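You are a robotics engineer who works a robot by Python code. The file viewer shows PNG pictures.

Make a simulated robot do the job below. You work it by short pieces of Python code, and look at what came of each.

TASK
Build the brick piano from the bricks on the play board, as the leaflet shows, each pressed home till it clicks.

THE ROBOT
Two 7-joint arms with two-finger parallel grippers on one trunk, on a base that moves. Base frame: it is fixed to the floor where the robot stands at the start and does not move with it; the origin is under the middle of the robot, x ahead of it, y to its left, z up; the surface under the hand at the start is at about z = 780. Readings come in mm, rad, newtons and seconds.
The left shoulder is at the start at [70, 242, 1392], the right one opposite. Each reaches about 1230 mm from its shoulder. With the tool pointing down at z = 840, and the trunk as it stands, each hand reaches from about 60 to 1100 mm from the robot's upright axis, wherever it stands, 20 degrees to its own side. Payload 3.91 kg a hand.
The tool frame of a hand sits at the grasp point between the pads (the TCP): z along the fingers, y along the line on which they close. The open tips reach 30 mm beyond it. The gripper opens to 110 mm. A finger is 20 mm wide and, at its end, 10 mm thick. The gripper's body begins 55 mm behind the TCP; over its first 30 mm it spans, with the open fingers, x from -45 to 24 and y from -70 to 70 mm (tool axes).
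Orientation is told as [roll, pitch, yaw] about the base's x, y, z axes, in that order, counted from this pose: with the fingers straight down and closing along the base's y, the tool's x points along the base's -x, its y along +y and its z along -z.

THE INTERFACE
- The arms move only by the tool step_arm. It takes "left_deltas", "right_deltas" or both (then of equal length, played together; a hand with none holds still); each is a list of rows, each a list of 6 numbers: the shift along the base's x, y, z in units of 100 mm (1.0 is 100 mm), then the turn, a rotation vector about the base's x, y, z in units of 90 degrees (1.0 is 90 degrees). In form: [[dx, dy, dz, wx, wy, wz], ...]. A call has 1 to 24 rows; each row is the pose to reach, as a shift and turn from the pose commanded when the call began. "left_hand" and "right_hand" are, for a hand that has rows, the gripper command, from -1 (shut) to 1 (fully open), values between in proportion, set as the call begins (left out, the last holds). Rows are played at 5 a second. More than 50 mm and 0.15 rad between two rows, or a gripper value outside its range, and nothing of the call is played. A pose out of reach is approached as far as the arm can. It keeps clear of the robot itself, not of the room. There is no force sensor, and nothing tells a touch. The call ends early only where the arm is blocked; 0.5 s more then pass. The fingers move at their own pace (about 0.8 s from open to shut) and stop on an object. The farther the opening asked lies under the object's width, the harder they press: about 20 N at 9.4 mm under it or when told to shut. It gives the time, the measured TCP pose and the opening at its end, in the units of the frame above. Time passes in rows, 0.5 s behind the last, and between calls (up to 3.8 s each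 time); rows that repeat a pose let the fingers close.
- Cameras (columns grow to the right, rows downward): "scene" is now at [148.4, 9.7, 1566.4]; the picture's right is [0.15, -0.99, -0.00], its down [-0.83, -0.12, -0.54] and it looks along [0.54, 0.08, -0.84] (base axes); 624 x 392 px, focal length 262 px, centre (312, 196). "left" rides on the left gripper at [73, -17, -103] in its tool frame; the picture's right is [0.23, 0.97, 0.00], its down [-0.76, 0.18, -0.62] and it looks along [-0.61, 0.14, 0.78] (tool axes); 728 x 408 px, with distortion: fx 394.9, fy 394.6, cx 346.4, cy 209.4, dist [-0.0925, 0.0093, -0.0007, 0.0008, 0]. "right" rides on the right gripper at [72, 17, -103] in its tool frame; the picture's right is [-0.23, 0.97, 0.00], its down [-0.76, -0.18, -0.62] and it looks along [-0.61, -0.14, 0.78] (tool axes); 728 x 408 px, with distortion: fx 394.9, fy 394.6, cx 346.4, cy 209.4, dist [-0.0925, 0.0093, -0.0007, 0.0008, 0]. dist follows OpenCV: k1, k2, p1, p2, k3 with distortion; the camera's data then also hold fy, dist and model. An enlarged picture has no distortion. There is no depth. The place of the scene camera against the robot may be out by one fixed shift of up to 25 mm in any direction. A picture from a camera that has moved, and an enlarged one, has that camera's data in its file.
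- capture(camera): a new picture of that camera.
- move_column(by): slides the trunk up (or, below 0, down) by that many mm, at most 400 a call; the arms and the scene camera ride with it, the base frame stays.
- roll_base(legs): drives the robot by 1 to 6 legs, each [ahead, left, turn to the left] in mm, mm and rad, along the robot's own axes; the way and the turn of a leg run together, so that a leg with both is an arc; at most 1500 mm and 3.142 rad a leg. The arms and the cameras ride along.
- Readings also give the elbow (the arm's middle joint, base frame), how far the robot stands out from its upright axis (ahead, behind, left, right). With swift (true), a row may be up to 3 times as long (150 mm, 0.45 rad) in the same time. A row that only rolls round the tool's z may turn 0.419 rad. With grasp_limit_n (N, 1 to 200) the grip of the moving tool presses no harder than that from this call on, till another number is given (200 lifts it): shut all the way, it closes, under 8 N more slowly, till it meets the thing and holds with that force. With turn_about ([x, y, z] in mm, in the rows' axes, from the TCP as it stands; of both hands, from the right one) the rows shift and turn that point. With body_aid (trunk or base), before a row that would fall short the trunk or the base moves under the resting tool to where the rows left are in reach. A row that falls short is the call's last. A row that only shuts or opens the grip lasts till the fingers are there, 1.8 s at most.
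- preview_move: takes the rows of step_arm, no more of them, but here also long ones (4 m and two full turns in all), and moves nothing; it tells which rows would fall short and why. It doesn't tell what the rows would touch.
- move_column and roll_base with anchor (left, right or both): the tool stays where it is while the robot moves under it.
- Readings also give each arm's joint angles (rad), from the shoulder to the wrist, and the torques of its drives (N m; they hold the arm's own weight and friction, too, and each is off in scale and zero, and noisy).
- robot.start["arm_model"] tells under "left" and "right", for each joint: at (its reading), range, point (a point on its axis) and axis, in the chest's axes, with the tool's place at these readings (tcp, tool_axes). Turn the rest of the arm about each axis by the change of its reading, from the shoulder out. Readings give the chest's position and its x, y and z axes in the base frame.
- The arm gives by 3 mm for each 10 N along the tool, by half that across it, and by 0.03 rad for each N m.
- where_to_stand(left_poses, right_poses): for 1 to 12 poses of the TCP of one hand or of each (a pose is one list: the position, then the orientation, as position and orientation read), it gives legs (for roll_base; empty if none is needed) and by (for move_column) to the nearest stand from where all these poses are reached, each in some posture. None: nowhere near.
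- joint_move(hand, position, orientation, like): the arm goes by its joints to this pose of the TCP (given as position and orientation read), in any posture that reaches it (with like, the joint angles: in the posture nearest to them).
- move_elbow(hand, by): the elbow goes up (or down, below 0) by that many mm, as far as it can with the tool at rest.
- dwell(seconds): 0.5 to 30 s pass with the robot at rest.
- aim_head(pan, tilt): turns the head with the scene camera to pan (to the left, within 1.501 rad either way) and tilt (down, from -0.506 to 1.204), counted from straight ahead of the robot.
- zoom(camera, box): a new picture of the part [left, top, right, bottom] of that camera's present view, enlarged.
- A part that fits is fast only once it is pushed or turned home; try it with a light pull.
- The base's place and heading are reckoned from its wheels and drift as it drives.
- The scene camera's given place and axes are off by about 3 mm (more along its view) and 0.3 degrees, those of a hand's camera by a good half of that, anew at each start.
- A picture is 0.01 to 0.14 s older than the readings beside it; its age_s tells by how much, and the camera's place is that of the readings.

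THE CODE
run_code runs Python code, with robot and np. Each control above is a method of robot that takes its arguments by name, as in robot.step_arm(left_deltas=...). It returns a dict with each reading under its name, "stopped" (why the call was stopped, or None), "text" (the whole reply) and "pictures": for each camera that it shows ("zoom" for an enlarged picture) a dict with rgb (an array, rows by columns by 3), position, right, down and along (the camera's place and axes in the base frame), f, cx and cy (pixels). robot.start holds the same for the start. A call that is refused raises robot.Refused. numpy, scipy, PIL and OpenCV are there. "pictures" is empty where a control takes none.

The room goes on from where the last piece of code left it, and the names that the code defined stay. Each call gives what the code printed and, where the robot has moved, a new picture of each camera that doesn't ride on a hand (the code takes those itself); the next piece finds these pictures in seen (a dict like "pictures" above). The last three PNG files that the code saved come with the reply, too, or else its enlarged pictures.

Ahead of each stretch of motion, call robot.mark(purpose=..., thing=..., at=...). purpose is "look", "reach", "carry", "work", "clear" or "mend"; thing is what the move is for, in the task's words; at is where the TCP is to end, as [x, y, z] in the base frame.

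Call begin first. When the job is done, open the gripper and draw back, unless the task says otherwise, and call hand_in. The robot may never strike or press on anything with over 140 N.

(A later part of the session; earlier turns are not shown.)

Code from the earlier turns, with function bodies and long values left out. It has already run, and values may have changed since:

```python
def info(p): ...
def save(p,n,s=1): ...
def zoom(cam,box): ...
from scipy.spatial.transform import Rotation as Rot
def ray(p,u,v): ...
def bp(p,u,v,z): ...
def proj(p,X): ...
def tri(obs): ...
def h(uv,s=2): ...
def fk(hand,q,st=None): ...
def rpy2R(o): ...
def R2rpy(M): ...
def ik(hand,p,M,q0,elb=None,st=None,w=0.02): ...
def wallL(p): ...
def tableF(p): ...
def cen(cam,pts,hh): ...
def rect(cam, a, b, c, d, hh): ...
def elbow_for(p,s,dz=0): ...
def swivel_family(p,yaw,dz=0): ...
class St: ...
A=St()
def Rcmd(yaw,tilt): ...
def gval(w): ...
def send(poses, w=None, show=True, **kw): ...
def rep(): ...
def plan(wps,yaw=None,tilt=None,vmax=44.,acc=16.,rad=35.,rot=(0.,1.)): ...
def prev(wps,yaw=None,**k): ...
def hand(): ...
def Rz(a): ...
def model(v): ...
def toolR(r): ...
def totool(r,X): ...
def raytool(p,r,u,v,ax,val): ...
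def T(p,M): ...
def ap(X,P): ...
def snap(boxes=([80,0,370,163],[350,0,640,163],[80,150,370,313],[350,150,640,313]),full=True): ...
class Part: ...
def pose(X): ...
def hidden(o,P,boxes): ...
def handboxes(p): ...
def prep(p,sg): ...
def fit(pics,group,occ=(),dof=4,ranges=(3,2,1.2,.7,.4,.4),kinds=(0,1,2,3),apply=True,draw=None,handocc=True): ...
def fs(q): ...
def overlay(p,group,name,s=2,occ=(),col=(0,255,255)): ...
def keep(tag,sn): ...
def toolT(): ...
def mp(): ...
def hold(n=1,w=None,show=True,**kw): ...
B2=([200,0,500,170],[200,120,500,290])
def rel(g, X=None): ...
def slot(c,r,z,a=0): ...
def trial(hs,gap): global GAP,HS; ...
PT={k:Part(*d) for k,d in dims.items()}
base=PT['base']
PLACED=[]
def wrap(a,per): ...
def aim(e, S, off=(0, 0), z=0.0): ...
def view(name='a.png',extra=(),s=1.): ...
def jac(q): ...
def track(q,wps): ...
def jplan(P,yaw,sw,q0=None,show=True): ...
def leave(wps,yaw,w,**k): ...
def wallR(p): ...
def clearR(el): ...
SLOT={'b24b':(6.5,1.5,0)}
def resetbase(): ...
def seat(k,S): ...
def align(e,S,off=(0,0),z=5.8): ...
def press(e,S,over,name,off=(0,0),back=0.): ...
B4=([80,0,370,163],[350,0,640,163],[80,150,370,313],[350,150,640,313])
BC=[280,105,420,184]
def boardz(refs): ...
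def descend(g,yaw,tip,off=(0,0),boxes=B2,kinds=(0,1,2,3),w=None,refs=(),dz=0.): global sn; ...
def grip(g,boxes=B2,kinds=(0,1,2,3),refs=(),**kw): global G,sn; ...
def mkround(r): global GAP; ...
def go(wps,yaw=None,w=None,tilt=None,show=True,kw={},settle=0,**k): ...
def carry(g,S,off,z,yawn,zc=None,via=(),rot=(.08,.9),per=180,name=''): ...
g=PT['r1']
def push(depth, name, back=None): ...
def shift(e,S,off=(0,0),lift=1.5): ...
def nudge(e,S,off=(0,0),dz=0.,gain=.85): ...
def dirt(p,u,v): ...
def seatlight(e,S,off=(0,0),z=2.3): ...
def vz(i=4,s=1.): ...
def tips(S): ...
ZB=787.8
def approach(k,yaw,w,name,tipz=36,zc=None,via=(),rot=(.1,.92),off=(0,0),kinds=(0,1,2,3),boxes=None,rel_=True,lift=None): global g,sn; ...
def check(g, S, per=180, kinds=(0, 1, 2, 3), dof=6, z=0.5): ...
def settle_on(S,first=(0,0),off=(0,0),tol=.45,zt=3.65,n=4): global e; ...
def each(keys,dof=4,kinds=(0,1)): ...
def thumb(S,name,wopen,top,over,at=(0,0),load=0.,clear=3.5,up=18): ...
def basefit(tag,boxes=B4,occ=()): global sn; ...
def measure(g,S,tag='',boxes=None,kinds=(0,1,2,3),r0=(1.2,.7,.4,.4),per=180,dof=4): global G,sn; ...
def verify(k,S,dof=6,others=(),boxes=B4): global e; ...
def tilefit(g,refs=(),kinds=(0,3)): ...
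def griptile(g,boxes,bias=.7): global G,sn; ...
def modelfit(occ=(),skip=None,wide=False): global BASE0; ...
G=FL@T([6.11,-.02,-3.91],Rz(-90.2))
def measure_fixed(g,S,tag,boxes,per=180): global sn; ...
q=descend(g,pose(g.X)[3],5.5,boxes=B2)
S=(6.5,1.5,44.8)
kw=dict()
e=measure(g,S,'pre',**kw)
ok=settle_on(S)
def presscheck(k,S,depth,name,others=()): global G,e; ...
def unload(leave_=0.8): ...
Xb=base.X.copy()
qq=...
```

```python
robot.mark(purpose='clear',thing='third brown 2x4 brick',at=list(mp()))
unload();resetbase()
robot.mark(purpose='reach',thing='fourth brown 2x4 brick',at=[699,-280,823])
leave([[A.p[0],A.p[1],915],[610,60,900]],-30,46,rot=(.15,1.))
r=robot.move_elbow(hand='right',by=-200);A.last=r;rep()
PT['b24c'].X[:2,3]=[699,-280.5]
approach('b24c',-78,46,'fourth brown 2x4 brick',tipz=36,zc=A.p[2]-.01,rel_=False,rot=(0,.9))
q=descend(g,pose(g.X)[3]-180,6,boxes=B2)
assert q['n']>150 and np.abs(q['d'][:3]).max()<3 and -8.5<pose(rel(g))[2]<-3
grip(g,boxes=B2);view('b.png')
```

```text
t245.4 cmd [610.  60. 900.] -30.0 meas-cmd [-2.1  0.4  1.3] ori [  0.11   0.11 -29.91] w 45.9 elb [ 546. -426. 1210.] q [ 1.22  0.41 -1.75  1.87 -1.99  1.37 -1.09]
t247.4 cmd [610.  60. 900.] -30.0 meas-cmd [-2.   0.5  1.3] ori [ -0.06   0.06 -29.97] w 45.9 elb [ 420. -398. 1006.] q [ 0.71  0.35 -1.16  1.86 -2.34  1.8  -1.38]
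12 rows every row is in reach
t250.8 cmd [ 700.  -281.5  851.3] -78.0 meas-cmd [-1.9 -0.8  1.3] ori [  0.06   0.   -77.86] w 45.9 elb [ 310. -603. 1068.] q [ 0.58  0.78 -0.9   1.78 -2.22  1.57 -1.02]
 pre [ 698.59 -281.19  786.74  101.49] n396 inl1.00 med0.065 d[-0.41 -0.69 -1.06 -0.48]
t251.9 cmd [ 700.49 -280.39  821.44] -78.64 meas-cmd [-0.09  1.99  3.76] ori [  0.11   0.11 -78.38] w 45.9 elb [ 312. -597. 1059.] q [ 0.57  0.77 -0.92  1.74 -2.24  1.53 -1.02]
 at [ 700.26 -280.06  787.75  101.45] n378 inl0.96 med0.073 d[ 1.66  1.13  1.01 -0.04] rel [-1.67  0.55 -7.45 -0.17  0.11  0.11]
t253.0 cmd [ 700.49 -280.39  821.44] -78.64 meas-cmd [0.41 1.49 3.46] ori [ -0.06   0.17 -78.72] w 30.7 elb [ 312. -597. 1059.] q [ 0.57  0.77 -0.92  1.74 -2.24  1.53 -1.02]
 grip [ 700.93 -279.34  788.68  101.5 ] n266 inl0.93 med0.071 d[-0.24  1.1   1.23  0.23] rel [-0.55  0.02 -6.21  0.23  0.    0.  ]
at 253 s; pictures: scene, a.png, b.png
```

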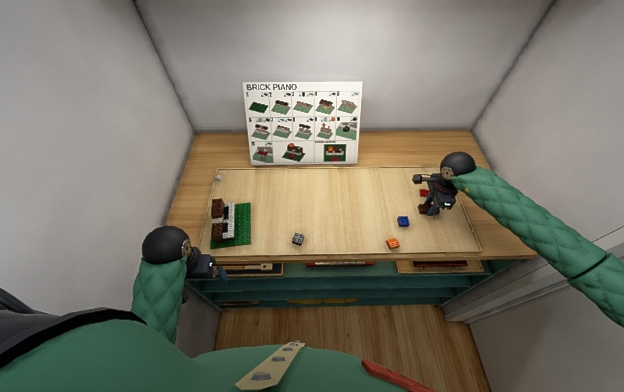

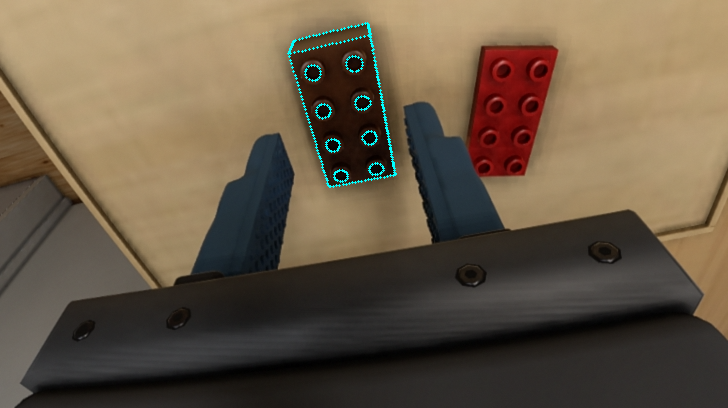

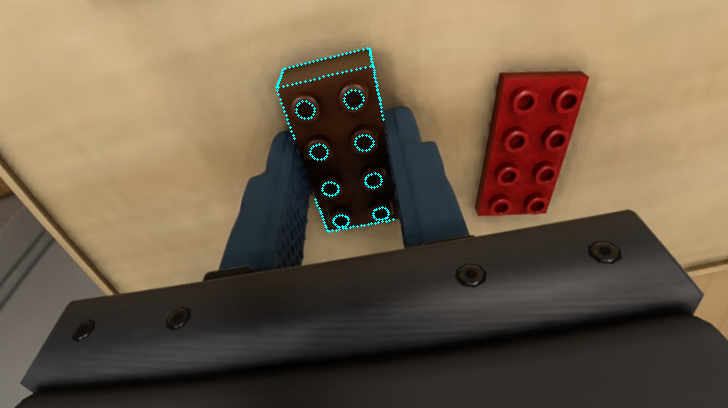

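```python
sn=snap();boardz(('red',))
S=(2.5,1.5,44.8);kw=dict()
carry(g,S,(-5,0),9.5,-161,name='fourth brown 2x4 brick',zc=922)
e=measure(g,S,'pre',**kw)
ok=settle_on(S,first=(-.2,0));print(ok);view('a.png',extra=[base])
```

```text
ref red [ 767.3  -282.38  799.48   91.  ] n102 inl0.88 med0.024 d[-5.79  7.28 11.68 -0.2 ]
22 rows every row is in reach
t258.7 cmd [466.47 385.76 882.42] -160.8 meas-cmd [-1.77 -1.16  1.68] ori [  -0.11   -0.11 -160.66] w 30.7 elb [ 466. -118. 1044.] q [ 0.85 -0.16 -1.53  1.54 -2.3   1.68  1.3 ]
 base n291 inl0.98 med0.032 d[-0.06 -0.05 -0.2   0.02 -0.02  0.06] [509.83 368.15 787.61  19.49] 
 part n154 inl0.99 med0.050 d[0.25 0.07 0.29 0.02] rel [-0.16 -0.04 -5.8   0.09]
 ERR [-5.27 -1.36  9.65 -0.08  0.11  0.05]
t259.8 cmd [470.79 388.73 875.06] -160.72 meas-cmd [-1.59  0.27  3.74] ori [  -0.11   -0.11 -160.66] w 30.7 elb [ 465. -114. 1046.] q [ 0.85 -0.17 -1.53  1.51 -2.3   1.67  1.29]
 base n322 inl1.00 med0.030 d[-0.03 -0.01 -0.07  0.02 -0.01  0.04] [509.66 369.38 788.32  19.42] 
 part n156 inl0.99 med0.051 d[0.09 0.06 0.07 0.04] rel [-0.2  -0.04 -5.85  0.08]
 ERR [ 0.1   0.01  3.46 -0.01  0.11  0.07]
True
at 260 s; pictures: scene, a.png
```

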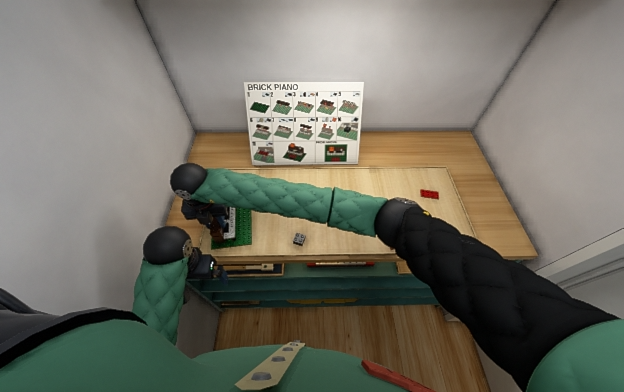

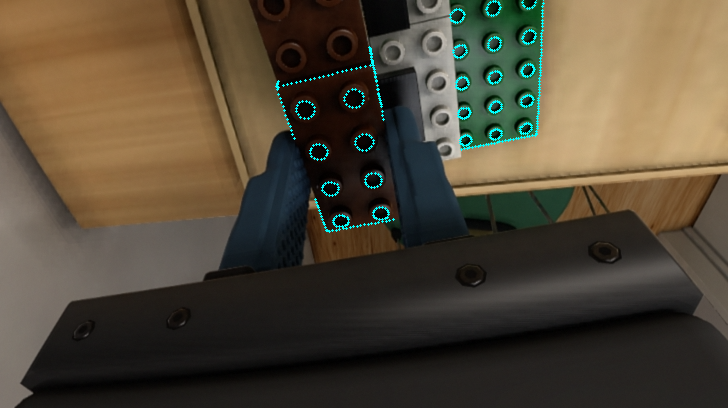

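```python
PT['red'].set(773,-287.5,ZB,91)
presscheck('b24c',S,15.5,'fourth brown 2x4 brick',others=('b24a',))
Xb=base.X.copy();seat('b24c',S);base.X=Xb
for k in PLACED: PT[k].X=slot(*SLOT[k])
each(['b24c'],kinds=(1,))
zz=zoom('right',[250,20,470,144]);save(zz,'a.png',1.3)
```

```text
t260.9 cmd [470.79 388.73 859.56] -160.72 meas-cmd [-2.39 -0.43 14.24] ori [  -0.11    0.   -160.49] w 30.6 elb [ 466. -112. 1045.] q [ 0.84 -0.17 -1.54  1.5  -2.3   1.66  1.28]
 base n334 inl1.00 med0.031 d[-0.06 -0.09 -0.23  0.01 -0.06  0.04] [508.96 368.72 787.72  19.52] 
 VERIFY b24c n150 inl1.00 med0.029 d[-0.24 -0.06 -0.35  0.04 -0.13  0.12] ERR [-0.15 -0.01 -0.22  0.03 -0.09  0.16]
   b24a n 56 inl 1.0 [-0.04  0.07 -0.17  0.18 -0.   -0.  ]
tips [0.35 0.1  5.1 ] rel [-0.5  -0.13 -5.32  0.04 -0.24  0.21]
   b24c n 152 inl 1.0 [ 0.02  0.01 -0.05  0.   -0.   -0.  ]
at 261 s; pictures: scene, a.png
```

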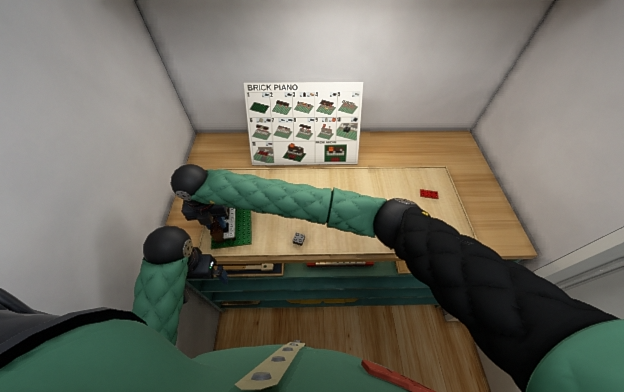

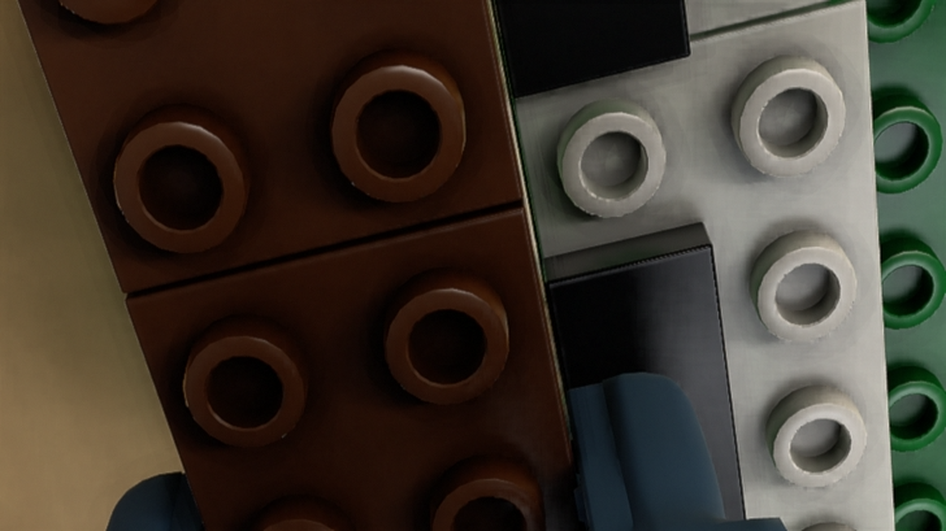

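```python
resetbase();P=PT['rw'].X[:3,3]+[0,0,38];print(P)
for y in(-161,-110,-71):
    prev([[A.p[0],A.p[1],930],[P[0],P[1],900],P],y)
print(robot.where_to_stand(right_poses=[[*map(float,P),0,0,np.radians(-110)],[*map(float,P+[0,0,70]),0,0,np.radians(-110)],[540,410,930,0,0,np.radians(-71)]])['text'])
for lean in(10,15,20):
    ax=np.array([728,-617,0.]);ax/=np.linalg.norm(ax);t=ax[:2]*np.radians(lean)
    prev([[A.p[0],A.p[1],930],[P[0],P[1],900],P],-130,tilt=t)
```

```text
[686.78 485.95 825.8 ]
11 rows right hand would fall short: row 8, 9, 10, 11 (row 8: joint 2 at its end (1 is at the shoulder); short by 17.0 mm and 0.0 rad; the last pose is in reach with the trunk moved by -250.0 mm; with body_aid the robot looks for a place from which the rows are in reach)
11 rows right hand would fall short: row 8, 9, 10, 11 (row 8: joint 2 at its end (1 is at the shoulder); short by 17.0 mm and 0.052 rad; the last pose is in reach with the trunk moved by -250.0 mm; with body_aid the robot looks for a place from which the rows are in reach)
14 rows right hand would fall short: row 10, 11, 12, 13, 14 (row 10: joint 2 at its end (1 is at the shoulder); short by 7.0 mm and 0.035 rad; the last pose is in reach with the trunk moved by -250.0 mm; with body_aid the robot looks for a place from which the rows are in reach)
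legs: [[150.0, 150.0, 0.0]]
by: 0.0
11 rows right hand would fall short: row 10, 11 (row 10: joint 2 at its end (1 is at the shoulder); short by 10.0 mm and 0.017 rad; the last pose is in reach with the trunk moved by -100.0 mm; with body_aid the robot looks for a place from which the rows are in reach)
11 rows every row is in reach
11 rows every row is in reach
at 261 s; pictures: scene
```

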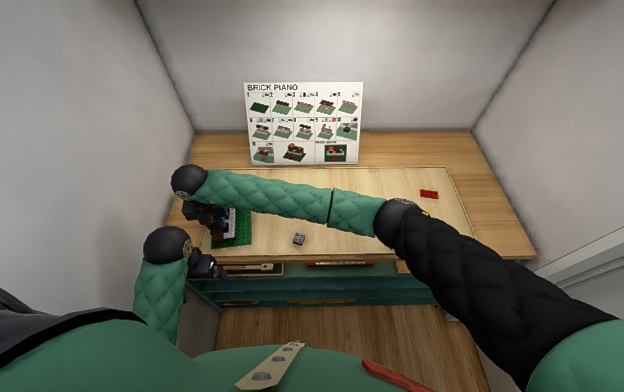

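```python
TH=0.16;Pp=Rz(-np.degrees(TH))@P;print(Pp)
prev([[A.p[0],A.p[1],930],[Pp[0],Pp[1],900],Pp],-110-np.degrees(TH))
qq=track(A.last['right_joint angles'],[([470,389,930],-161),([Pp[0],Pp[1],900],-119),(Pp,-119)])
```

```text
[755.43 370.33 825.8 ]
12 rows every row is in reach
[470. 389. 930.] -161 [ 0.88 -0.19 -1.49  1.57 -2.26  1.75  1.33] [ 477. -103. 1061.] wall 670.0
[755.43 370.33 900.  ] -119 [ 1.1  -0.25 -1.47  0.95 -2.06  1.47  0.13] [ 532.  -74. 1163.] wall 687.0
[755.43 370.33 825.8 ] -119 [ 1.04 -0.29 -1.51  0.81 -2.09  1.38  0.07] [ 510.  -53. 1137.] wall 712.0
at 261 s; pictures: scene
```

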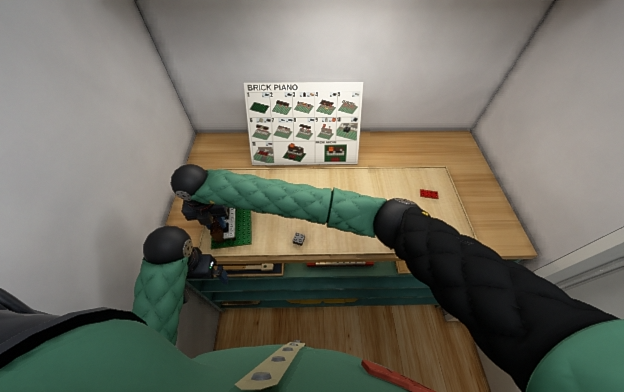

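```python
robot.mark(purpose='clear',thing='fourth brown 2x4 brick',at=list(mp()))
unload()
robot.mark(purpose='reach',thing='white round brick',at=[float(x) for x in P])
leave([[A.p[0],A.p[1],932],[650,378,932],[Pp[0],Pp[1],895]],-119,42,rot=(.15,1.),rad=28)
h0=np.array(A.last['robot x, y, heading']);m0=mp()
r=robot.roll_base(legs=[[0,0,TH]]);print(r['text']);A.last=r
h1=np.array(r['robot x, y, heading']);print(h0,h1)
```

```text
t265.1 cmd [755.43 370.33 895.  ] -119.0 meas-cmd [-1.43 -0.03  1.9 ] ori [   0.06    0.   -119.35] w 41.6 elb [ 533.  -81. 1158.] q [ 1.1  -0.23 -1.47  0.95 -2.07  1.47  0.13]
clock: 266.6
left_position: [243.8, 400.2, 873.8]
left_orientation: [-0.002, -0.002, 0.356]
left_grip_width: 109.9
left_joint angles: [-0.529, 0.063, 0.272, 2.477, 0.204, -1.96, 0.07]
left_joint torques: [-3.22, 5.11, 2.34, 15.83, 0.07, -0.06, 0.12]
left_elbow: [-216.5, 252.3, 907.2]
right_position: [684.5, 487.5, 897.1]
right_orientation: [0.002, -0.003, -1.919]
right_grip_width: 41.6
right_joint angles: [1.098, -0.237, -1.47, 0.949, -2.072, 1.468, 0.129]
right_joint torques: [53.93, -9.45, 11.07, 8.94, 0.15, 0.0, -0.61]
right_elbow: [539.0, 6.9, 1161.0]
trunk travel left (down, up): [-837.0, 103.0]
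robot x, y, heading: [0.8, -1.5, 0.16]
stands out: [829.0, 270.0, 453.0, 320.0]
chest position: [6.3, 6.4, 1391.8]
chest axes: [[0.9871, 0.16, -0.0056], [-0.1601, 0.9871, -0.0038], [0.0049, 0.0047, 1.0]]
head pan, tilt: [0.199, 0.951]
[-0.4 -0.1  0. ] [ 0.8  -1.5   0.16]
at 267 s; pictures: scene
```

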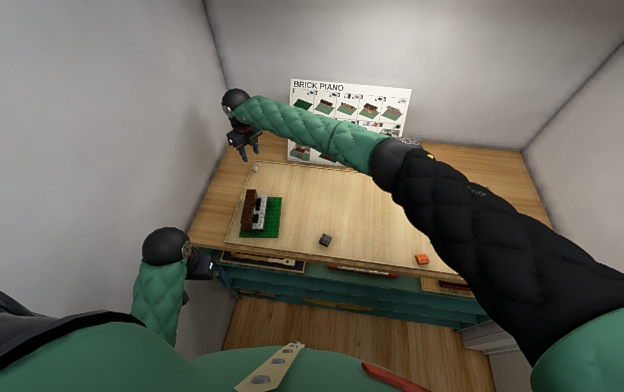

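```python
A.p=Rz(np.degrees(TH))@(A.p-[h0[0],h0[1],0])+[h1[0],h1[1],0];A.yaw+=np.degrees(TH);rep()
g=PT['rw'];g.X[2,3]=787.
sn=keep('pre rw',snap(B4+([270,40,410,119],)))
q=fit(sn,g,ranges=(5,4,3,2,1.2,.7,.4,.4),dof=3);print(pose(g.X),fs(q));overlay(sn[4],[g],'a.png',1.);overlay(sn[-1],[g,base],'b.png',1.)
```

```text
t266.6 cmd [687.96 484.62 895.  ] -109.83 meas-cmd [-3.46  2.88  2.1 ] ori [   0.11   -0.17 -109.95] w 41.6 elb [ 539.    7. 1161.] q [ 1.1  -0.24 -1.47  0.95 -2.07  1.47  0.13]
[684.2  482.4  787.     5.53  -0.     0.  ] n187 inl0.93 med0.089 d[-2.58 -3.55  5.53]
at 267 s; pictures: a.png, b.png
```

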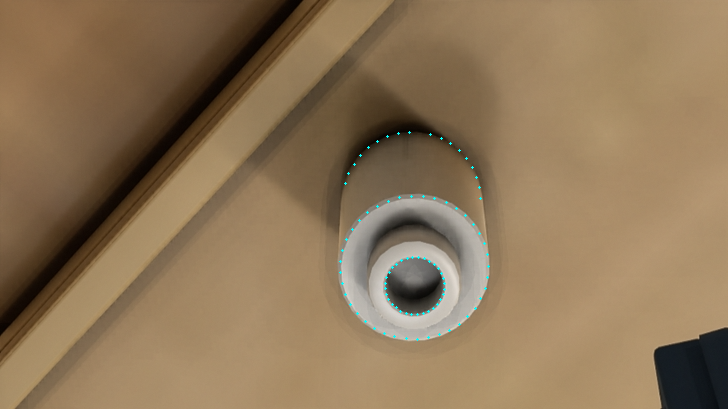

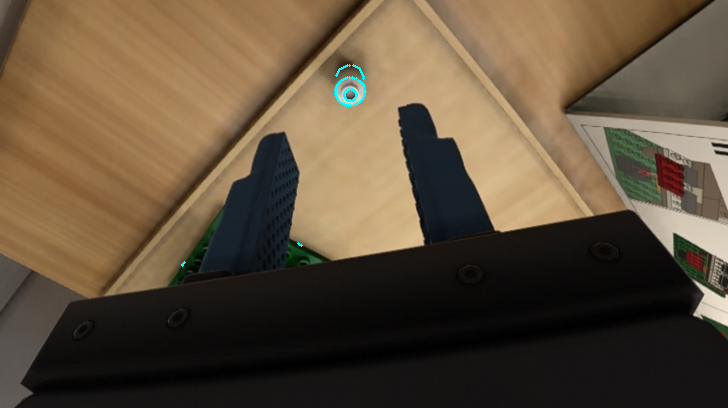

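```python
ZB=787.
q=descend(g,-110,9,boxes=(BC,),w=30)
assert q['n']>60 and np.abs(pose(rel(g))[:2]).max()<3.5
grip(g,boxes=(BC,));assert 12<A.last['right_grip_width']<17
overlay(sn[0],[g],'b.png',1.)
OFFC=mp()-A.p+[.5,0,.5];print(OFFC)
S=(7,2,64.);BP=B4+(BC,);kw=dict(boxes=BP,dof=3,r0=(.7,.4,.3),per=1e-6)
carry(g,S,(0,0),10,-71,per=0,name='white round brick',zc=935)
e=measure(g,S,'pre',**kw);view(extra=[base])
```

```text
t268.1 cmd [687.65 479.52 823.9 ] -109.88 meas-cmd [-4.65  1.48  1.  ] ori [   0.     -0.23 -109.95] w 29.9 elb [ 518.   15. 1133.] q [ 1.04 -0.26 -1.51  0.84 -2.09  1.38  0.08]
 at [682.76 482.6  787.     4.8 ] n79 inl0.87 med0.062 d[-1.44  0.19 -0.73] rel [  1.57   0.77  -7.89 -65.25   0.    -0.23]
t268.7 cmd [687.65 479.52 823.9 ] -109.88 meas-cmd [-3.75  0.68  0.6 ] ori [   0.     -0.23 -109.95] w 14.7 elb [ 518.   18. 1134.] q [ 1.04 -0.27 -1.51  0.83 -2.09  1.38  0.08]
   free fit n57 inl0.79 med0.051 d[ 0.64  1.02  1.89 -7.16]
 grip [683.95 480.95 786.6   66.18] n55 inl0.69 med0.110 d[-0.44 -0.59 -3.86] rel [ 0.87  0.21 -7.9  -3.86  0.02 -0.  ]
[-3.25  0.68  1.1 ]
10 rows every row is in reach
t271.1 cmd [543.   403.52 905.2 ] -71.0 meas-cmd [-2.9   1.58  1.5 ] ori [ -0.11   0.   -71.22] w 14.7 elb [ 571.  -96. 1137.] q [ 1.09 -0.04 -1.6   1.49 -2.06  1.52 -0.19]
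 base n552 inl0.98 med0.047 d[ 0.08  0.25  0.28  0.02 -0.03 -0.06] [509.74 369.37 788.55  19.54] 
 part n123 inl0.86 med0.082 d[ 0.08  0.06 -0.21] rel [ 0.9   0.12 -7.9  -4.07]
 ERR [ 0.29  0.14  9.56 -0.    0.05  0.18]
at 271 s; pictures: scene, b.png, a.png
```

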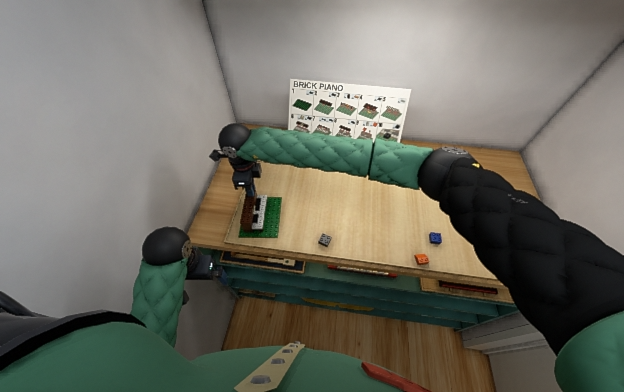

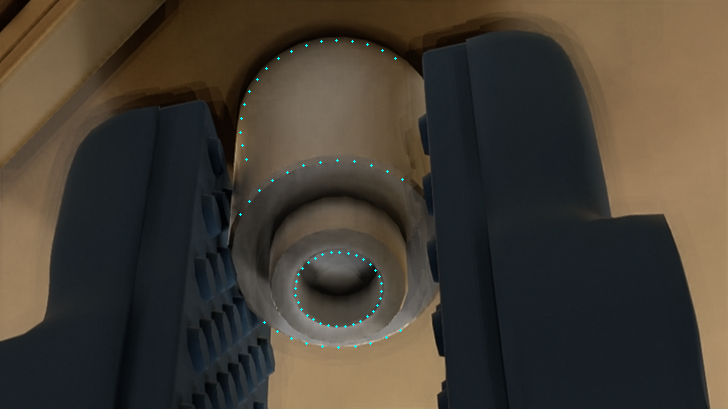

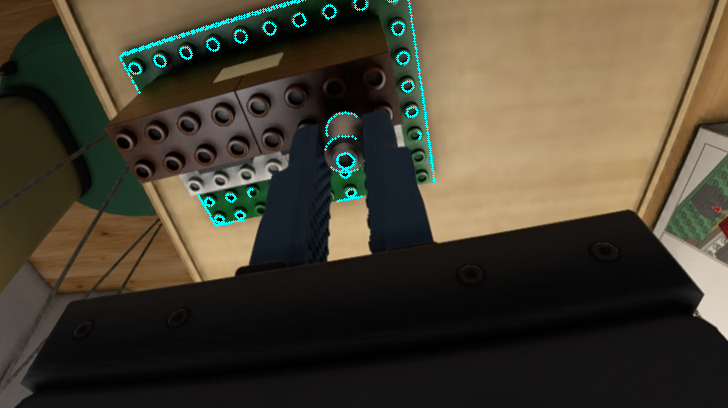

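```python
G=T([0,0,-1.3],np.eye(3))@G@T([.7,0,0],np.eye(3))
e=measure(g,S,'pre',**kw)
seatlight(e,S,z=2.)
e=measure(g,S,'seat',**kw);vz()
```

```text
base n550 inl0.98 med0.047 d[ 0.1   0.27  0.32  0.01 -0.03 -0.06] [509.73 369.35 788.52  19.54] 
 part n139 inl0.88 med0.069 d[ 0.06  0.14 -1.09] rel [ 1.71 -0.03 -6.6  -5.16]
 ERR [ 0.45  0.95 10.86 -0.    0.06  0.17]
t272.1 cmd [542.91 402.48 896.34] -71.0 meas-cmd [-3.61  2.12  2.16] ori [  0.06   0.17 -71.39] w 14.7 elb [ 566. -100. 1139.] q [ 1.08 -0.04 -1.6   1.49 -2.06  1.51 -0.19]
 base n545 inl0.99 med0.049 d[ 0.13  0.45  0.45 -0.    0.12 -0.09] [510.47 369.79 786.71  19.41] 
 part n132 inl0.84 med0.067 d[-0.01 -0.01  3.43] rel [ 1.71 -0.02 -6.6  -1.74]
 ERR [-1.27  0.8   4.23  0.    0.09  0.09]
at 272 s; pictures: scene, a.png
```

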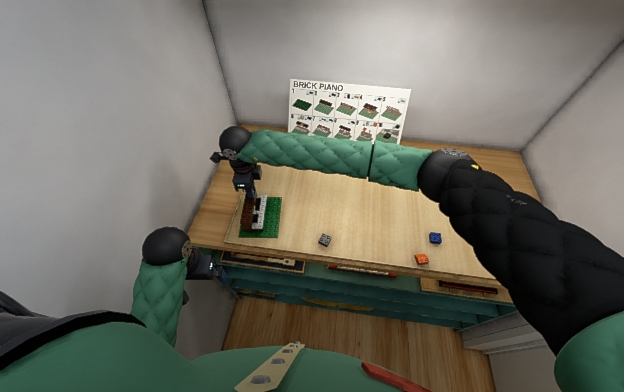

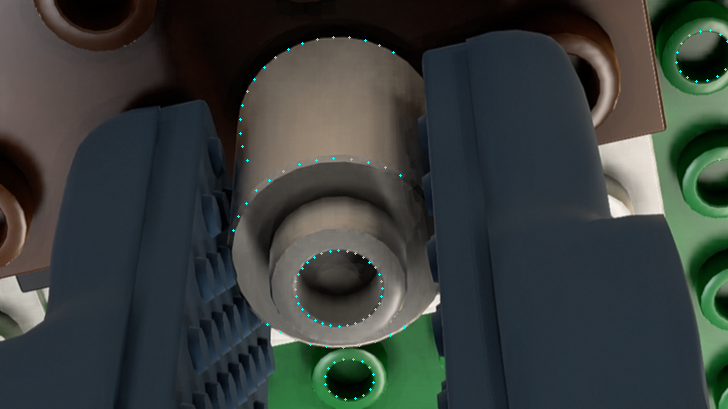

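```python
for i in range(3):
    nudge(e,S,(0,0),dz=-.2 if i==0 else 0,gain=1.);e=measure(g,S,'nudge',**kw)
    if np.abs(e[:2]).max()<.45 and e[2]<3.6: break
assert np.abs(e[:2]).max()<.45 and e[2]<3.6
zs0=e[2]
push(9.,'white round brick',back=3.)
e=measure(g,S,'pressed',**kw);print('drop',zs0-e[2]);vz()
```

```text
t272.7 cmd [544.37 402.15 896.15] -71.0 meas-cmd [-3.37  2.35  2.35] ori [  0.06   0.17 -71.39] w 14.7 elb [ 568.  -97. 1139.] q [ 1.08 -0.03 -1.6   1.49 -2.06  1.51 -0.19]
 base n558 inl0.99 med0.050 d[ 0.16  0.42  0.48 -0.01  0.09 -0.14] [510.69 370.18 787.41  19.31] 
 part n149 inl0.91 med0.067 d[ 0.   -0.    3.36] rel [ 1.7  -0.02 -6.6   1.62]
 ERR [-0.04 -0.11  3.49  0.    0.14  0.14]
t274.0 cmd [544.37 402.15 893.15] -71.0 meas-cmd [-3.77  0.45  0.35] ori [  0.06   0.17 -71.39] w 14.7 elb [ 566.  -98. 1135.] q [ 1.08 -0.04 -1.61  1.48 -2.06  1.51 -0.2 ]
 base n549 inl0.99 med0.057 d[ 0.14  0.41  0.42  0.    0.08 -0.12] [510.22 368.27 785.93  19.28] 
 part n105 inl0.91 med0.072 d[ 0.04 -0.02  0.71] rel [ 1.67 -0.05 -6.6   2.34]
 ERR [ 0.03 -0.13  0.04 -0.    0.14  0.12]
drop 3.44852955086526
at 274 s; pictures: scene, a.png
```

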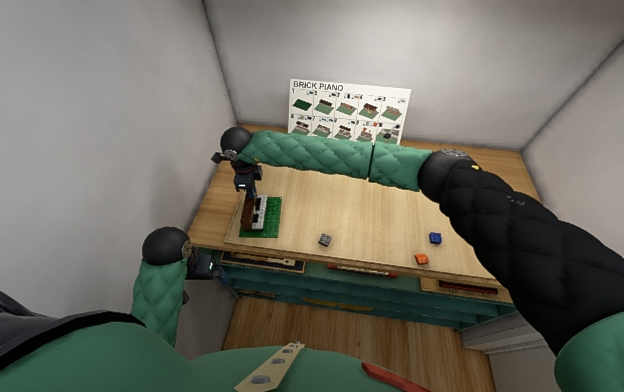

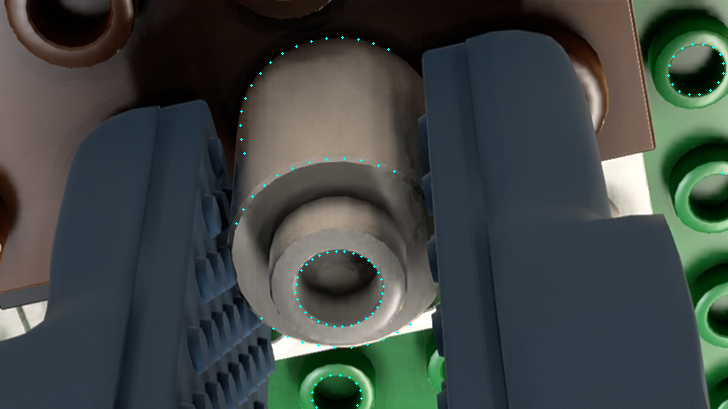

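```python
seat('rw',S);ZB=787.5
PT['slope']=Part(2,2,19.2,'slope').set(545.5,-162.5,ZB,117)
_fk=fk
def fk(hand,q,st=None): return _fk(hand,q,st or A.last)
def simpath(P1,y1,z0=940):
    import io,contextlib
    qq=np.array(A.last['right_joint angles']);p0=np.array([A.p[0],A.p[1],z0]);out=[]
    with contextlib.redirect_stdout(io.StringIO()):
        qq=track(qq,[(p0,A.yaw)])
        for t in np.linspace(.15,1,8):
            qq=track(qq,[(p0*(1-t)+t*np.array(P1),A.yaw+(y1-A.yaw)*t)]);el=fk('right',qq)[2][3];out.append((el.round(),clearR(el)))
    for o in out: print(*o)
    print(qq)
simpath([545,-162,860],27)
```

```text
[ 590. -175. 1165.] 457
[ 596. -241. 1174.] 391
[ 595. -306. 1188.] 327
[ 587. -371. 1204.] 266
[ 571. -433. 1224.] 208
[ 547. -493. 1245.] 156
[ 515. -548. 1268.] 107
[ 478. -598. 1290.] 89
[ 1.29  0.98 -2.02  2.17 -2.13  1.13 -2.1 ]
at 274 s; pictures: none, as the robot has not moved
```

```python
simpath([545,-162,860],-153)
qq=track(A.last['right_joint angles'],[([540,404,940],-71),([545,-162,860],-153),([470,392,940],-250.6),([470,392,895],-250.6),([499,136,850],-187.6),([526,323,835],-250.6),([773,-287,850],-179),([526,323,850],-250.6)])
```

```text
[ 578. -178. 1140.] 457
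[ 572. -247. 1128.] 390
[ 559. -316. 1119.] 325
[ 537. -385. 1116.] 265
[ 508. -452. 1119.] 202
[ 473. -515. 1130.] 155
[ 434. -573. 1149.] 140
[ 392. -624. 1175.] 161
[ 0.77  1.02 -1.4   2.17 -2.2   1.38  0.86]
[540. 404. 940.] -71 [ 1.12 -0.04 -1.57  1.52 -2.02  1.56 -0.18] [ 571.  -91. 1159.] wall 662.0
[ 545. -162.  860.] -153 [ 0.77  1.02 -1.4   2.17 -2.2   1.38  0.86] [ 392. -624. 1175.] wall 178.0
[470. 392. 940.] -250.6 [ 0.67 -0.11 -1.2   1.65 -2.51  1.94  2.78] [425. -80. 984.] wall 704.0
[470. 392. 895.] -250.6 [ 0.64 -0.09 -1.23  1.61 -2.54  1.87  2.76] [416. -89. 974.] wall 697.0
[499. 136. 850.] -187.6 [ 0.76  0.44 -1.41  1.98 -2.32  1.65  1.74] [ 482. -361. 1034.] wall 417.0
[526. 323. 835.] -250.6 [ 0.63  0.04 -1.21  1.6  -2.53  1.77  2.66] [ 426. -161.  965.] wall 624.0
[ 773. -287.  850.] -179 [ 0.78  0.99 -1.17  1.68 -2.01  1.34  0.8 ] [ 408. -612. 1176.] wall 186.0
[526. 323. 850.] -250.6 [ 0.64  0.05 -1.21  1.62 -2.51  1.79  2.68] [ 433. -161.  970.] wall 622.0
at 274 s; pictures: none, as the robot has not moved
```

```python
def simplan(ps,q=None):
    q=np.array(A.last['right_joint angles']) if q is None else q.copy();c=[]
    d=mp()-fk('right',q)[0]
    for P,y,t in ps:
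        for it in range(6):
            p,Rm,J=jac(q);er=np.r_[(P-d-p)/1000,Rot.from_matrix(rpy2R([0,0,np.radians(y)])@Rm.T).as_rotvec()]
            q=q+np.linalg.pinv(J)@er*(.5 if it<3 else 1)
        c.append(clearR(fk('right',q)[2][3]))
    print(len(ps),'min clear',min(c),'end elbow',fk('right',q)[2][3].round(),q)
for rot in((.1,.92),(.1,.65)):
    simplan(plan([[A.p[0],A.p[1],940],[546,-163,900],[546,-163,858]],-153,rot=rot,rad=28))
simplan(plan([[A.p[0],A.p[1],940],[480,100,900],[500,-100,890],[546,-163,880],[546,-163,858]],-153,rot=(.1,.65),rad=60))
```

```text
17 min clear 133 end elbow [ 392. -624. 1175.] [ 0.76  1.02 -1.39  2.16 -2.2   1.38  0.86]
21 min clear 141 end elbow [ 387. -624. 1170.] [ 0.74  1.02 -1.36  2.16 -2.21  1.39  0.85]
21 min clear 150 end elbow [ 388. -624. 1171.] [ 0.75  1.02 -1.37  2.16 -2.21  1.39  0.85]
at 274 s; pictures: none, as the robot has not moved
```

```python
robot.mark(purpose='clear',thing='white round brick',at=list(mp()))
def approach(k,yaw,w,name,tipz=36,zc=None,via=(),rot=(.1,.92),off=(0,0),kinds=(0,1,2,3),boxes=None,rel_=True,lift=None,z2=None):
    global g,sn
    g=PT[k];P=ap(g.X,[off[0],off[1],0]);end=np.array([P[0],P[1],ZB+30+tipz])-[-2.5,1,1.5]
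    robot.mark(purpose='reach',thing=name,at=[float(P[0]),float(P[1]),ZB+36.])
    wps=[[A.p[0],A.p[1],zc]]+[list(v) for v in via]+[[end[0],end[1],z2 or zc],end]
    prev(wps,yaw,rot=rot,rad=28)
    (leave if rel_ else go)(wps,yaw,w,rot=rot,rad=28)
    sn=keep('pre '+k,snap() if boxes is None else snap(boxes))
    try:
        q=fit(sn,g,ranges=(4,3,2,1.2,.7,.4,.4),kinds=kinds);print(' pre',pose(g.X)[:4],fs(q))
    except Exception as ex: print('fit failed',ex)
    overlay(sn[-1],[g],'a.png',1.)
approach('slope',-153,46,'orange slope',tipz=38,zc=942,z2=895,via=[(530,300,938)],rot=(.1,.65),off=(0,2),boxes=B2)
overlay(sn[0],[g],'b.png',1.5)
```

```text
21 rows every row is in reach
t279.8 cmd [ 546.22 -164.41  854.  ] -153.0 meas-cmd [-4.52  2.81  1.2 ] ori [   0.29    0.   -153.27] w 45.6 elb [ 391. -624. 1154.] q [ 0.71  1.   -1.35  2.17 -2.24  1.4   0.86]
 pre [ 546.22 -161.2   787.6   117.18] n271 inl0.95 med0.052 d[0.72 1.3  0.1  0.18]
at 280 s; pictures: scene, a.png, b.png
```

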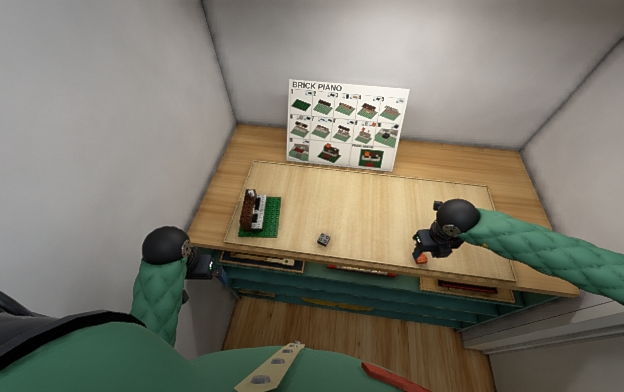

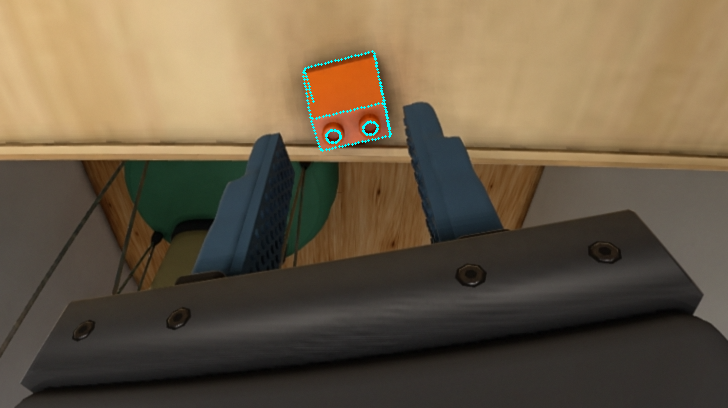

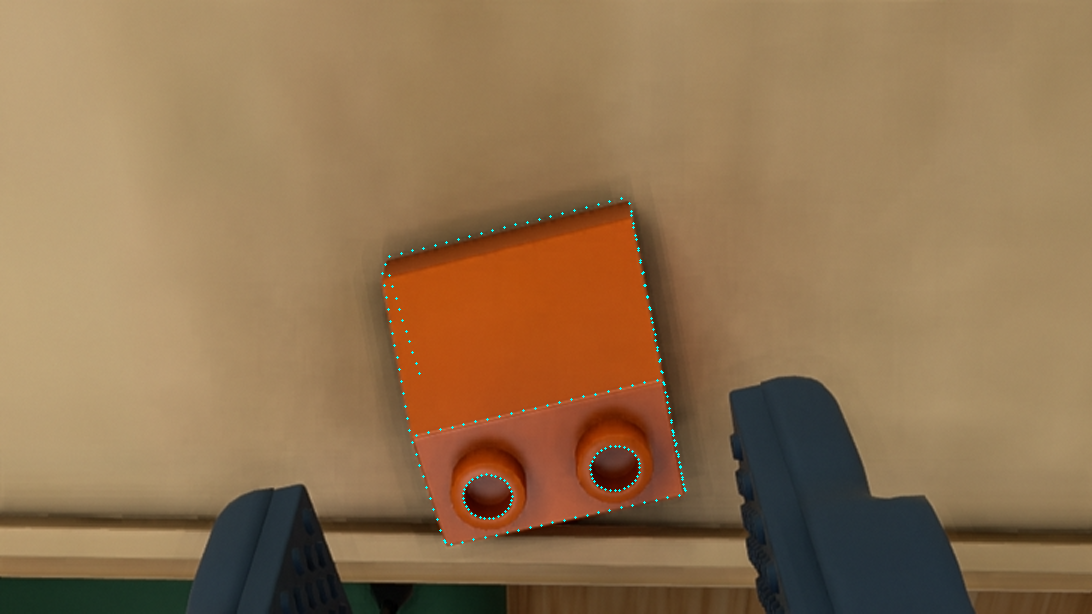

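```python
q=descend(g,pose(g.X)[3]-270,8.2,off=(0,2),boxes=B2)
assert q['n']>120 and np.abs(q['d'][:3]).max()<3 and -10.5<pose(rel(g))[2]<-5.8
grip(g,boxes=B2);assert A.last['right_grip_width']>28
OFFC=np.array([-3.3,1.3,1.5])
S=(2.5,1.5,64.);kw=dict(per=360,boxes=B4+([250,90,450,203],))
carry(g,S,(0,0),10,-251,per=360,name='orange slope',zc=928,rot=(.05,.85))
e=measure(g,S,'pre',**kw)
ok=settle_on(S);print(ok);view('a.png',extra=[base],s=1.5)
```

```text
t281.0 cmd [ 548.96 -164.92  824.6 ] -152.55 meas-cmd [-3.06  2.32  1.8 ] ori [   0.11   -0.06 -152.75] w 45.6 elb [ 394. -620. 1148.] q [ 0.7   0.99 -1.38  2.12 -2.26  1.36  0.84]
 at [ 545.89 -161.13  787.97  116.55] n228 inl0.87 med0.086 d[-0.34  0.07  0.37 -0.63] rel [ 0.7   1.39 -8.43 89.3   0.11 -0.06]
t282.0 cmd [ 548.96 -164.92  824.6 ] -152.55 meas-cmd [-3.56  2.32  2.2 ] ori [   0.06   -0.11 -152.75] w 30.7 elb [ 388. -622. 1146.] q [ 0.7   0.99 -1.38  2.12 -2.25  1.36  0.84]
 grip [ 545.86 -162.35  787.35  116.82] n134 inl0.88 med0.046 d[-0.11 -0.   -1.02 -0.43] rel [ 0.6   0.05 -9.45 89.57  0.    0.  ]
19 rows every row is in reach
t287.0 cmd [472.57 387.92 906.35] -250.02 meas-cmd [-3.97  1.48  1.45] ori [  0.34  -0.06 109.89] w 30.7 elb [ 469. -106. 1005.] q [ 0.75 -0.05 -1.33  1.63 -2.4   1.82  2.85]
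 base n437 inl0.99 med0.056 d[-0.11 -0.18  0.08  0.06 -0.1   0.2 ] [510.94 368.3  787.28  19.21] 
 part n275 inl0.99 med0.039 d[ 0.07 -0.12  0.13  0.08] rel [ 0.75  0.08 -9.31 89.65]
 ERR [-1.31  1.27 10.61  0.28  0.08  0.12]
t288.1 cmd [474.19 387.13 898.03] -250.29 meas-cmd [-3.59  1.97  3.57] ori [  0.34   0.   109.43] w 30.7 elb [ 465. -107. 1001.] q [ 0.75 -0.05 -1.33  1.62 -2.4   1.81  2.85]
 base n390 inl0.99 med0.042 d[-0.07 -0.19  0.08  0.04 -0.12  0.15] [511.21 369.46 788.22  19.23] 
 part n266 inl0.99 med0.041 d[-0.    0.07 -0.09  0.06] rel [ 0.68  0.09 -9.4  89.71]
 ERR [-0.11 -0.67  3.43 -0.13  0.07  0.16]
t288.7 cmd [474.06 387.87 897.73] -250.16 meas-cmd [-3.56  1.73  3.77] ori [  0.34   0.06 109.43] w 30.7 elb [ 467. -106. 1002.] q [ 0.75 -0.05 -1.33  1.62 -2.4   1.81  2.85]
 base n398 inl0.99 med0.050 d[-0.08 -0.25  0.09  0.05 -0.19  0.19] [511.16 369.54 788.14  19.26] 
 part n273 inl0.99 med0.039 d[ 0.01 -0.04  0.06 -0.03] rel [ 0.72  0.09 -9.35 89.68]
 ERR [-0.03 -0.33  3.45 -0.19  0.06  0.11]
True
at 289 s; pictures: scene, a.png
```

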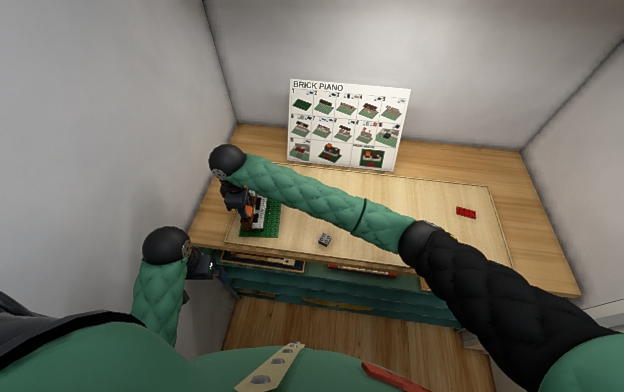

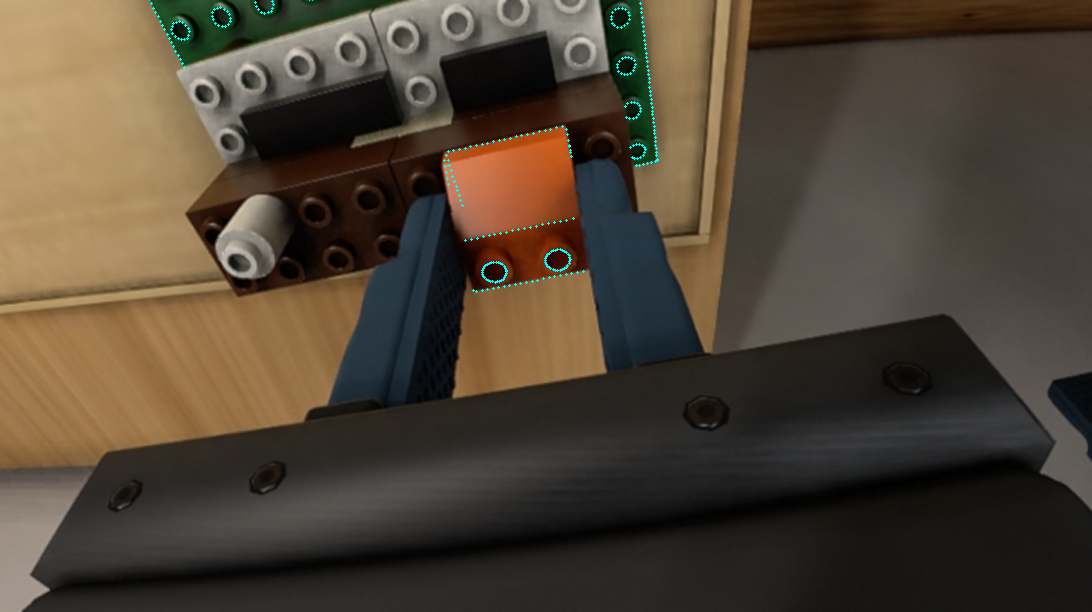

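```python
push(9.,'orange slope',back=2.2)
e=measure(g,S,'pressed',r0=(2.5,1.5,.7,.4,.4),**kw);print('tips',tips(S))
assert abs(e[2])<.7
zz=zoom('right',[110,0,470,202]);save(zz,'b.png',1.5)
seat('slope',S)
robot.mark(purpose='clear',thing='orange slope',at=list(mp()))
PT['k22'].X[2,3]=ZB;print(pose(PT['k22'].X))
approach('k22',-277.6+90,46,'black 2x2 brick',tipz=38,zc=945,z2=900,via=[(480,300,940)],rot=(.2,.92),boxes=B2)
```

```text
t290.0 cmd [474.06 387.87 895.53] -250.16 meas-cmd [-3.46  2.23  1.27] ori [  0.34   0.   109.43] w 30.7 elb [ 468. -107. 1003.] q [ 0.75 -0.05 -1.33  1.62 -2.4   1.8   2.85]
 base n397 inl1.00 med0.049 d[-0.06 -0.21  0.04  0.04 -0.15  0.17] [511.5  369.29 787.73  19.26] 
 part n226 inl0.99 med0.045 d[-0.01 -0.02  0.1   0.07] rel [ 0.74  0.08 -9.25 89.75]
 ERR [ 0.    0.5  -0.69 -0.12  0.08  0.14]
tips [-0.05  1.22  8.56]
[500.3  137.84 787.5   -7.55  -0.     0.  ]
13 rows every row is in reach
t294.1 cmd [502.8  136.84 854.  ] -187.6 meas-cmd [-3.9   1.76  2.6 ] ori [  0.     0.17 172.23] w 45.5 elb [ 516. -365. 1062.] q [ 0.85  0.44 -1.51  1.98 -2.27  1.6   1.81]
 pre [499.62 136.24 787.52  -7.3 ] n271 inl0.98 med0.066 d[-0.67 -1.6   0.02  0.25]
at 294 s; pictures: scene, b.png, a.png
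```

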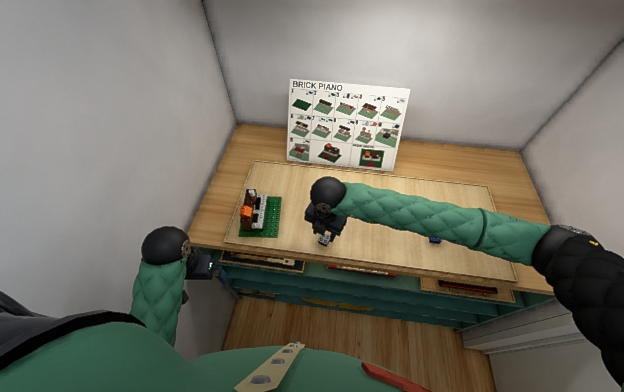

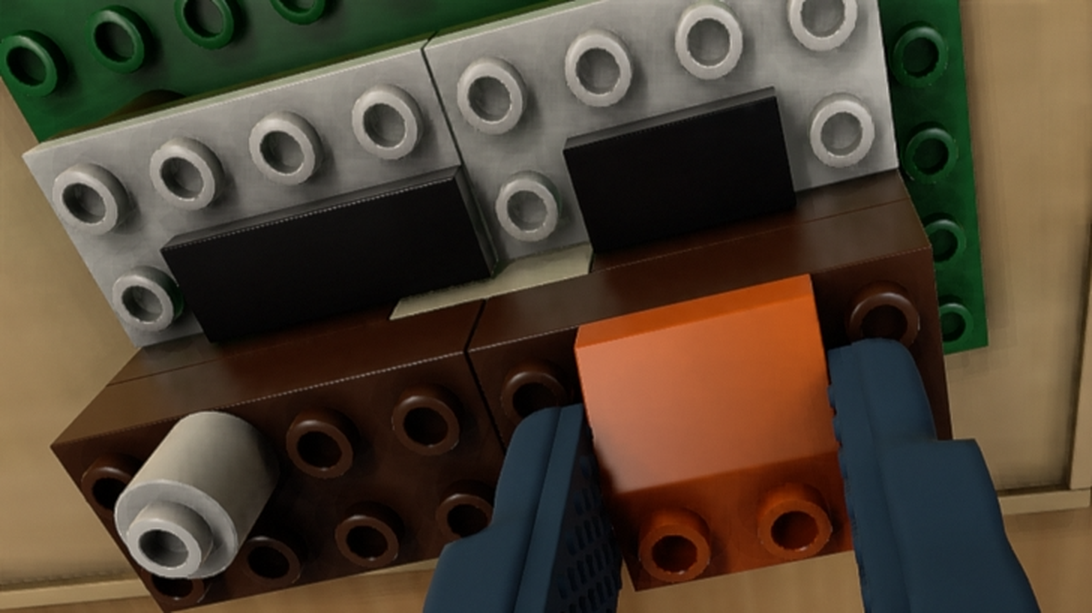

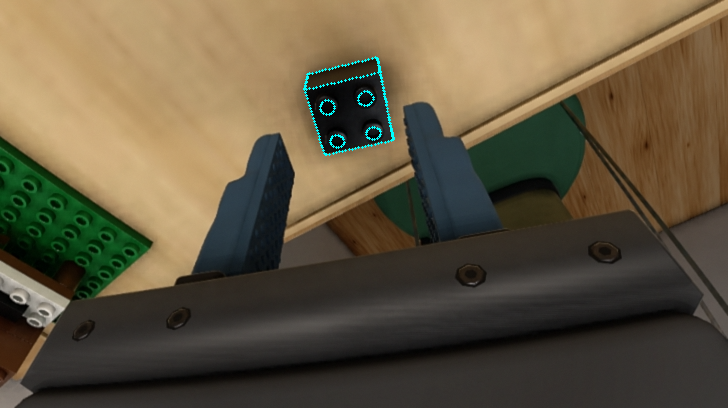

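```python
q=descend(g,pose(g.X)[3]-180,10,boxes=B2)
assert q['n']>120 and np.abs(q['d'][:3]).max()<3 and -12.5<pose(rel(g))[2]<-7.5
grip(g,boxes=B2);assert A.last['right_grip_width']>28
S=(4.5,6.5,0);kw=dict(per=90,boxes=B4+([250,90,450,203],))
carry(g,S,(0,0),9.5,-251,per=90,name='black 2x2 brick',zc=872,rot=(.05,.85))
e=measure(g,S,'pre',**kw)
ok=settle_on(S);print(ok);view('a.png',extra=[base],s=1.5)
```

```text
t295.5 cmd [503.52 134.47 824.92] -187.13 meas-cmd [-4.12  2.33  3.18] ori [  0.06   0.06 172.63] w 45.5 elb [ 511. -363. 1055.] q [ 0.84  0.44 -1.53  1.94 -2.29  1.55  1.78]
 at [498.7  137.45 787.68  -7.46] n266 inl0.91 med0.058 d[-0.92  1.21  0.16 -0.16] rel [ -0.81   0.59 -10.42  -0.1    0.06   0.06]
t296.3 cmd [503.52 134.47 824.92] -187.13 meas-cmd [-3.82  2.33  2.38] ori [  0.17   0.   172.63] w 30.3 elb [ 511. -363. 1055.] q [ 0.84  0.44 -1.53  1.94 -2.29  1.55  1.78]
 grip [499.   136.96 786.17  -7.46] n168 inl0.77 med0.058 d[ 0.12  0.18 -0.71 -0.1 ] rel [ -0.72   0.2  -11.12  -0.1    0.     0.  ]
13 rows every row is in reach
t299.2 cmd [530.47 321.95 843.53] -250.4 meas-cmd [-3.77  1.65  1.67] ori [ -0.06   0.11 109.26] w 30.3 elb [ 469. -173.  991.] q [ 0.73  0.07 -1.31  1.61 -2.42  1.72  2.75]
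 base n362 inl0.95 med0.048 d[ 0.02 -0.12  0.13  0.05  0.07  0.14] [510.92 368.58 787.62  19.12] 
 part n137 inl0.98 med0.045 d[ 0.07 -0.25  0.06  0.34] rel [ 0.21 -0.   -9.85 -0.11]
 ERR [ 0.16  0.19 11.28 -0.01 -0.23 -0.17]
t300.2 cmd [530.36 321.73 834.54] -250.4 meas-cmd [-3.26  3.27  4.56] ori [ -0.06   0.23 109.26] w 30.4 elb [ 468. -175.  992.] q [ 0.72  0.07 -1.32  1.6  -2.43  1.71  2.75]
 base n321 inl0.98 med0.062 d[ 0.07 -0.2   0.08  0.02 -0.04  0.05] [511.82 369.39 788.57  19.13] 
 part n138 inl0.99 med0.043 d[ 0.06 -0.11 -0.14  0.27] rel [  0.1    0.02 -10.02  -0.09]
 ERR [-0.07  1.01  4.01  0.03 -0.2  -0.12]
t300.6 cmd [530.8  320.71 834.24] -250.42 meas-cmd [-3.9   4.29  4.86] ori [  0.06   0.17 109.49] w 30.3 elb [ 468. -175.  992.] q [ 0.72  0.07 -1.32  1.6  -2.43  1.71  2.75]
 base n313 inl0.98 med0.053 d[ 0.09 -0.18  0.14  0.05  0.02  0.17] [511.66 369.28 788.6   19.29] 
 part n134 inl0.99 med0.047 d[ 0.06 -0.1  -0.13  0.31] rel [  0.08   0.02 -10.01  -0.08]
 ERR [-0.35  1.18  4.    0.07 -0.24 -0.1 ]
t301.1 cmd [531.45 319.81 834.24] -250.49 meas-cmd [-3.75  2.29  1.76] ori [ -0.11  -0.06 109.38] w 30.3 elb [ 468. -174.  990.] q [ 0.72  0.08 -1.32  1.61 -2.43  1.71  2.74]
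 base n309 inl0.98 med0.047 d[ 0.07 -0.17  0.18 -0.    0.1   0.08] [511.9  367.53 786.61  19.27] 
 part n140 inl0.99 med0.054 d[ 0.07 -0.16 -0.02  0.35] rel [ 0.15  0.02 -9.89 -0.09]
 ERR [ 0.01 -0.    3.01  0.01 -0.06 -0.16]
True
at 301 s; pictures: scene, a.png
```

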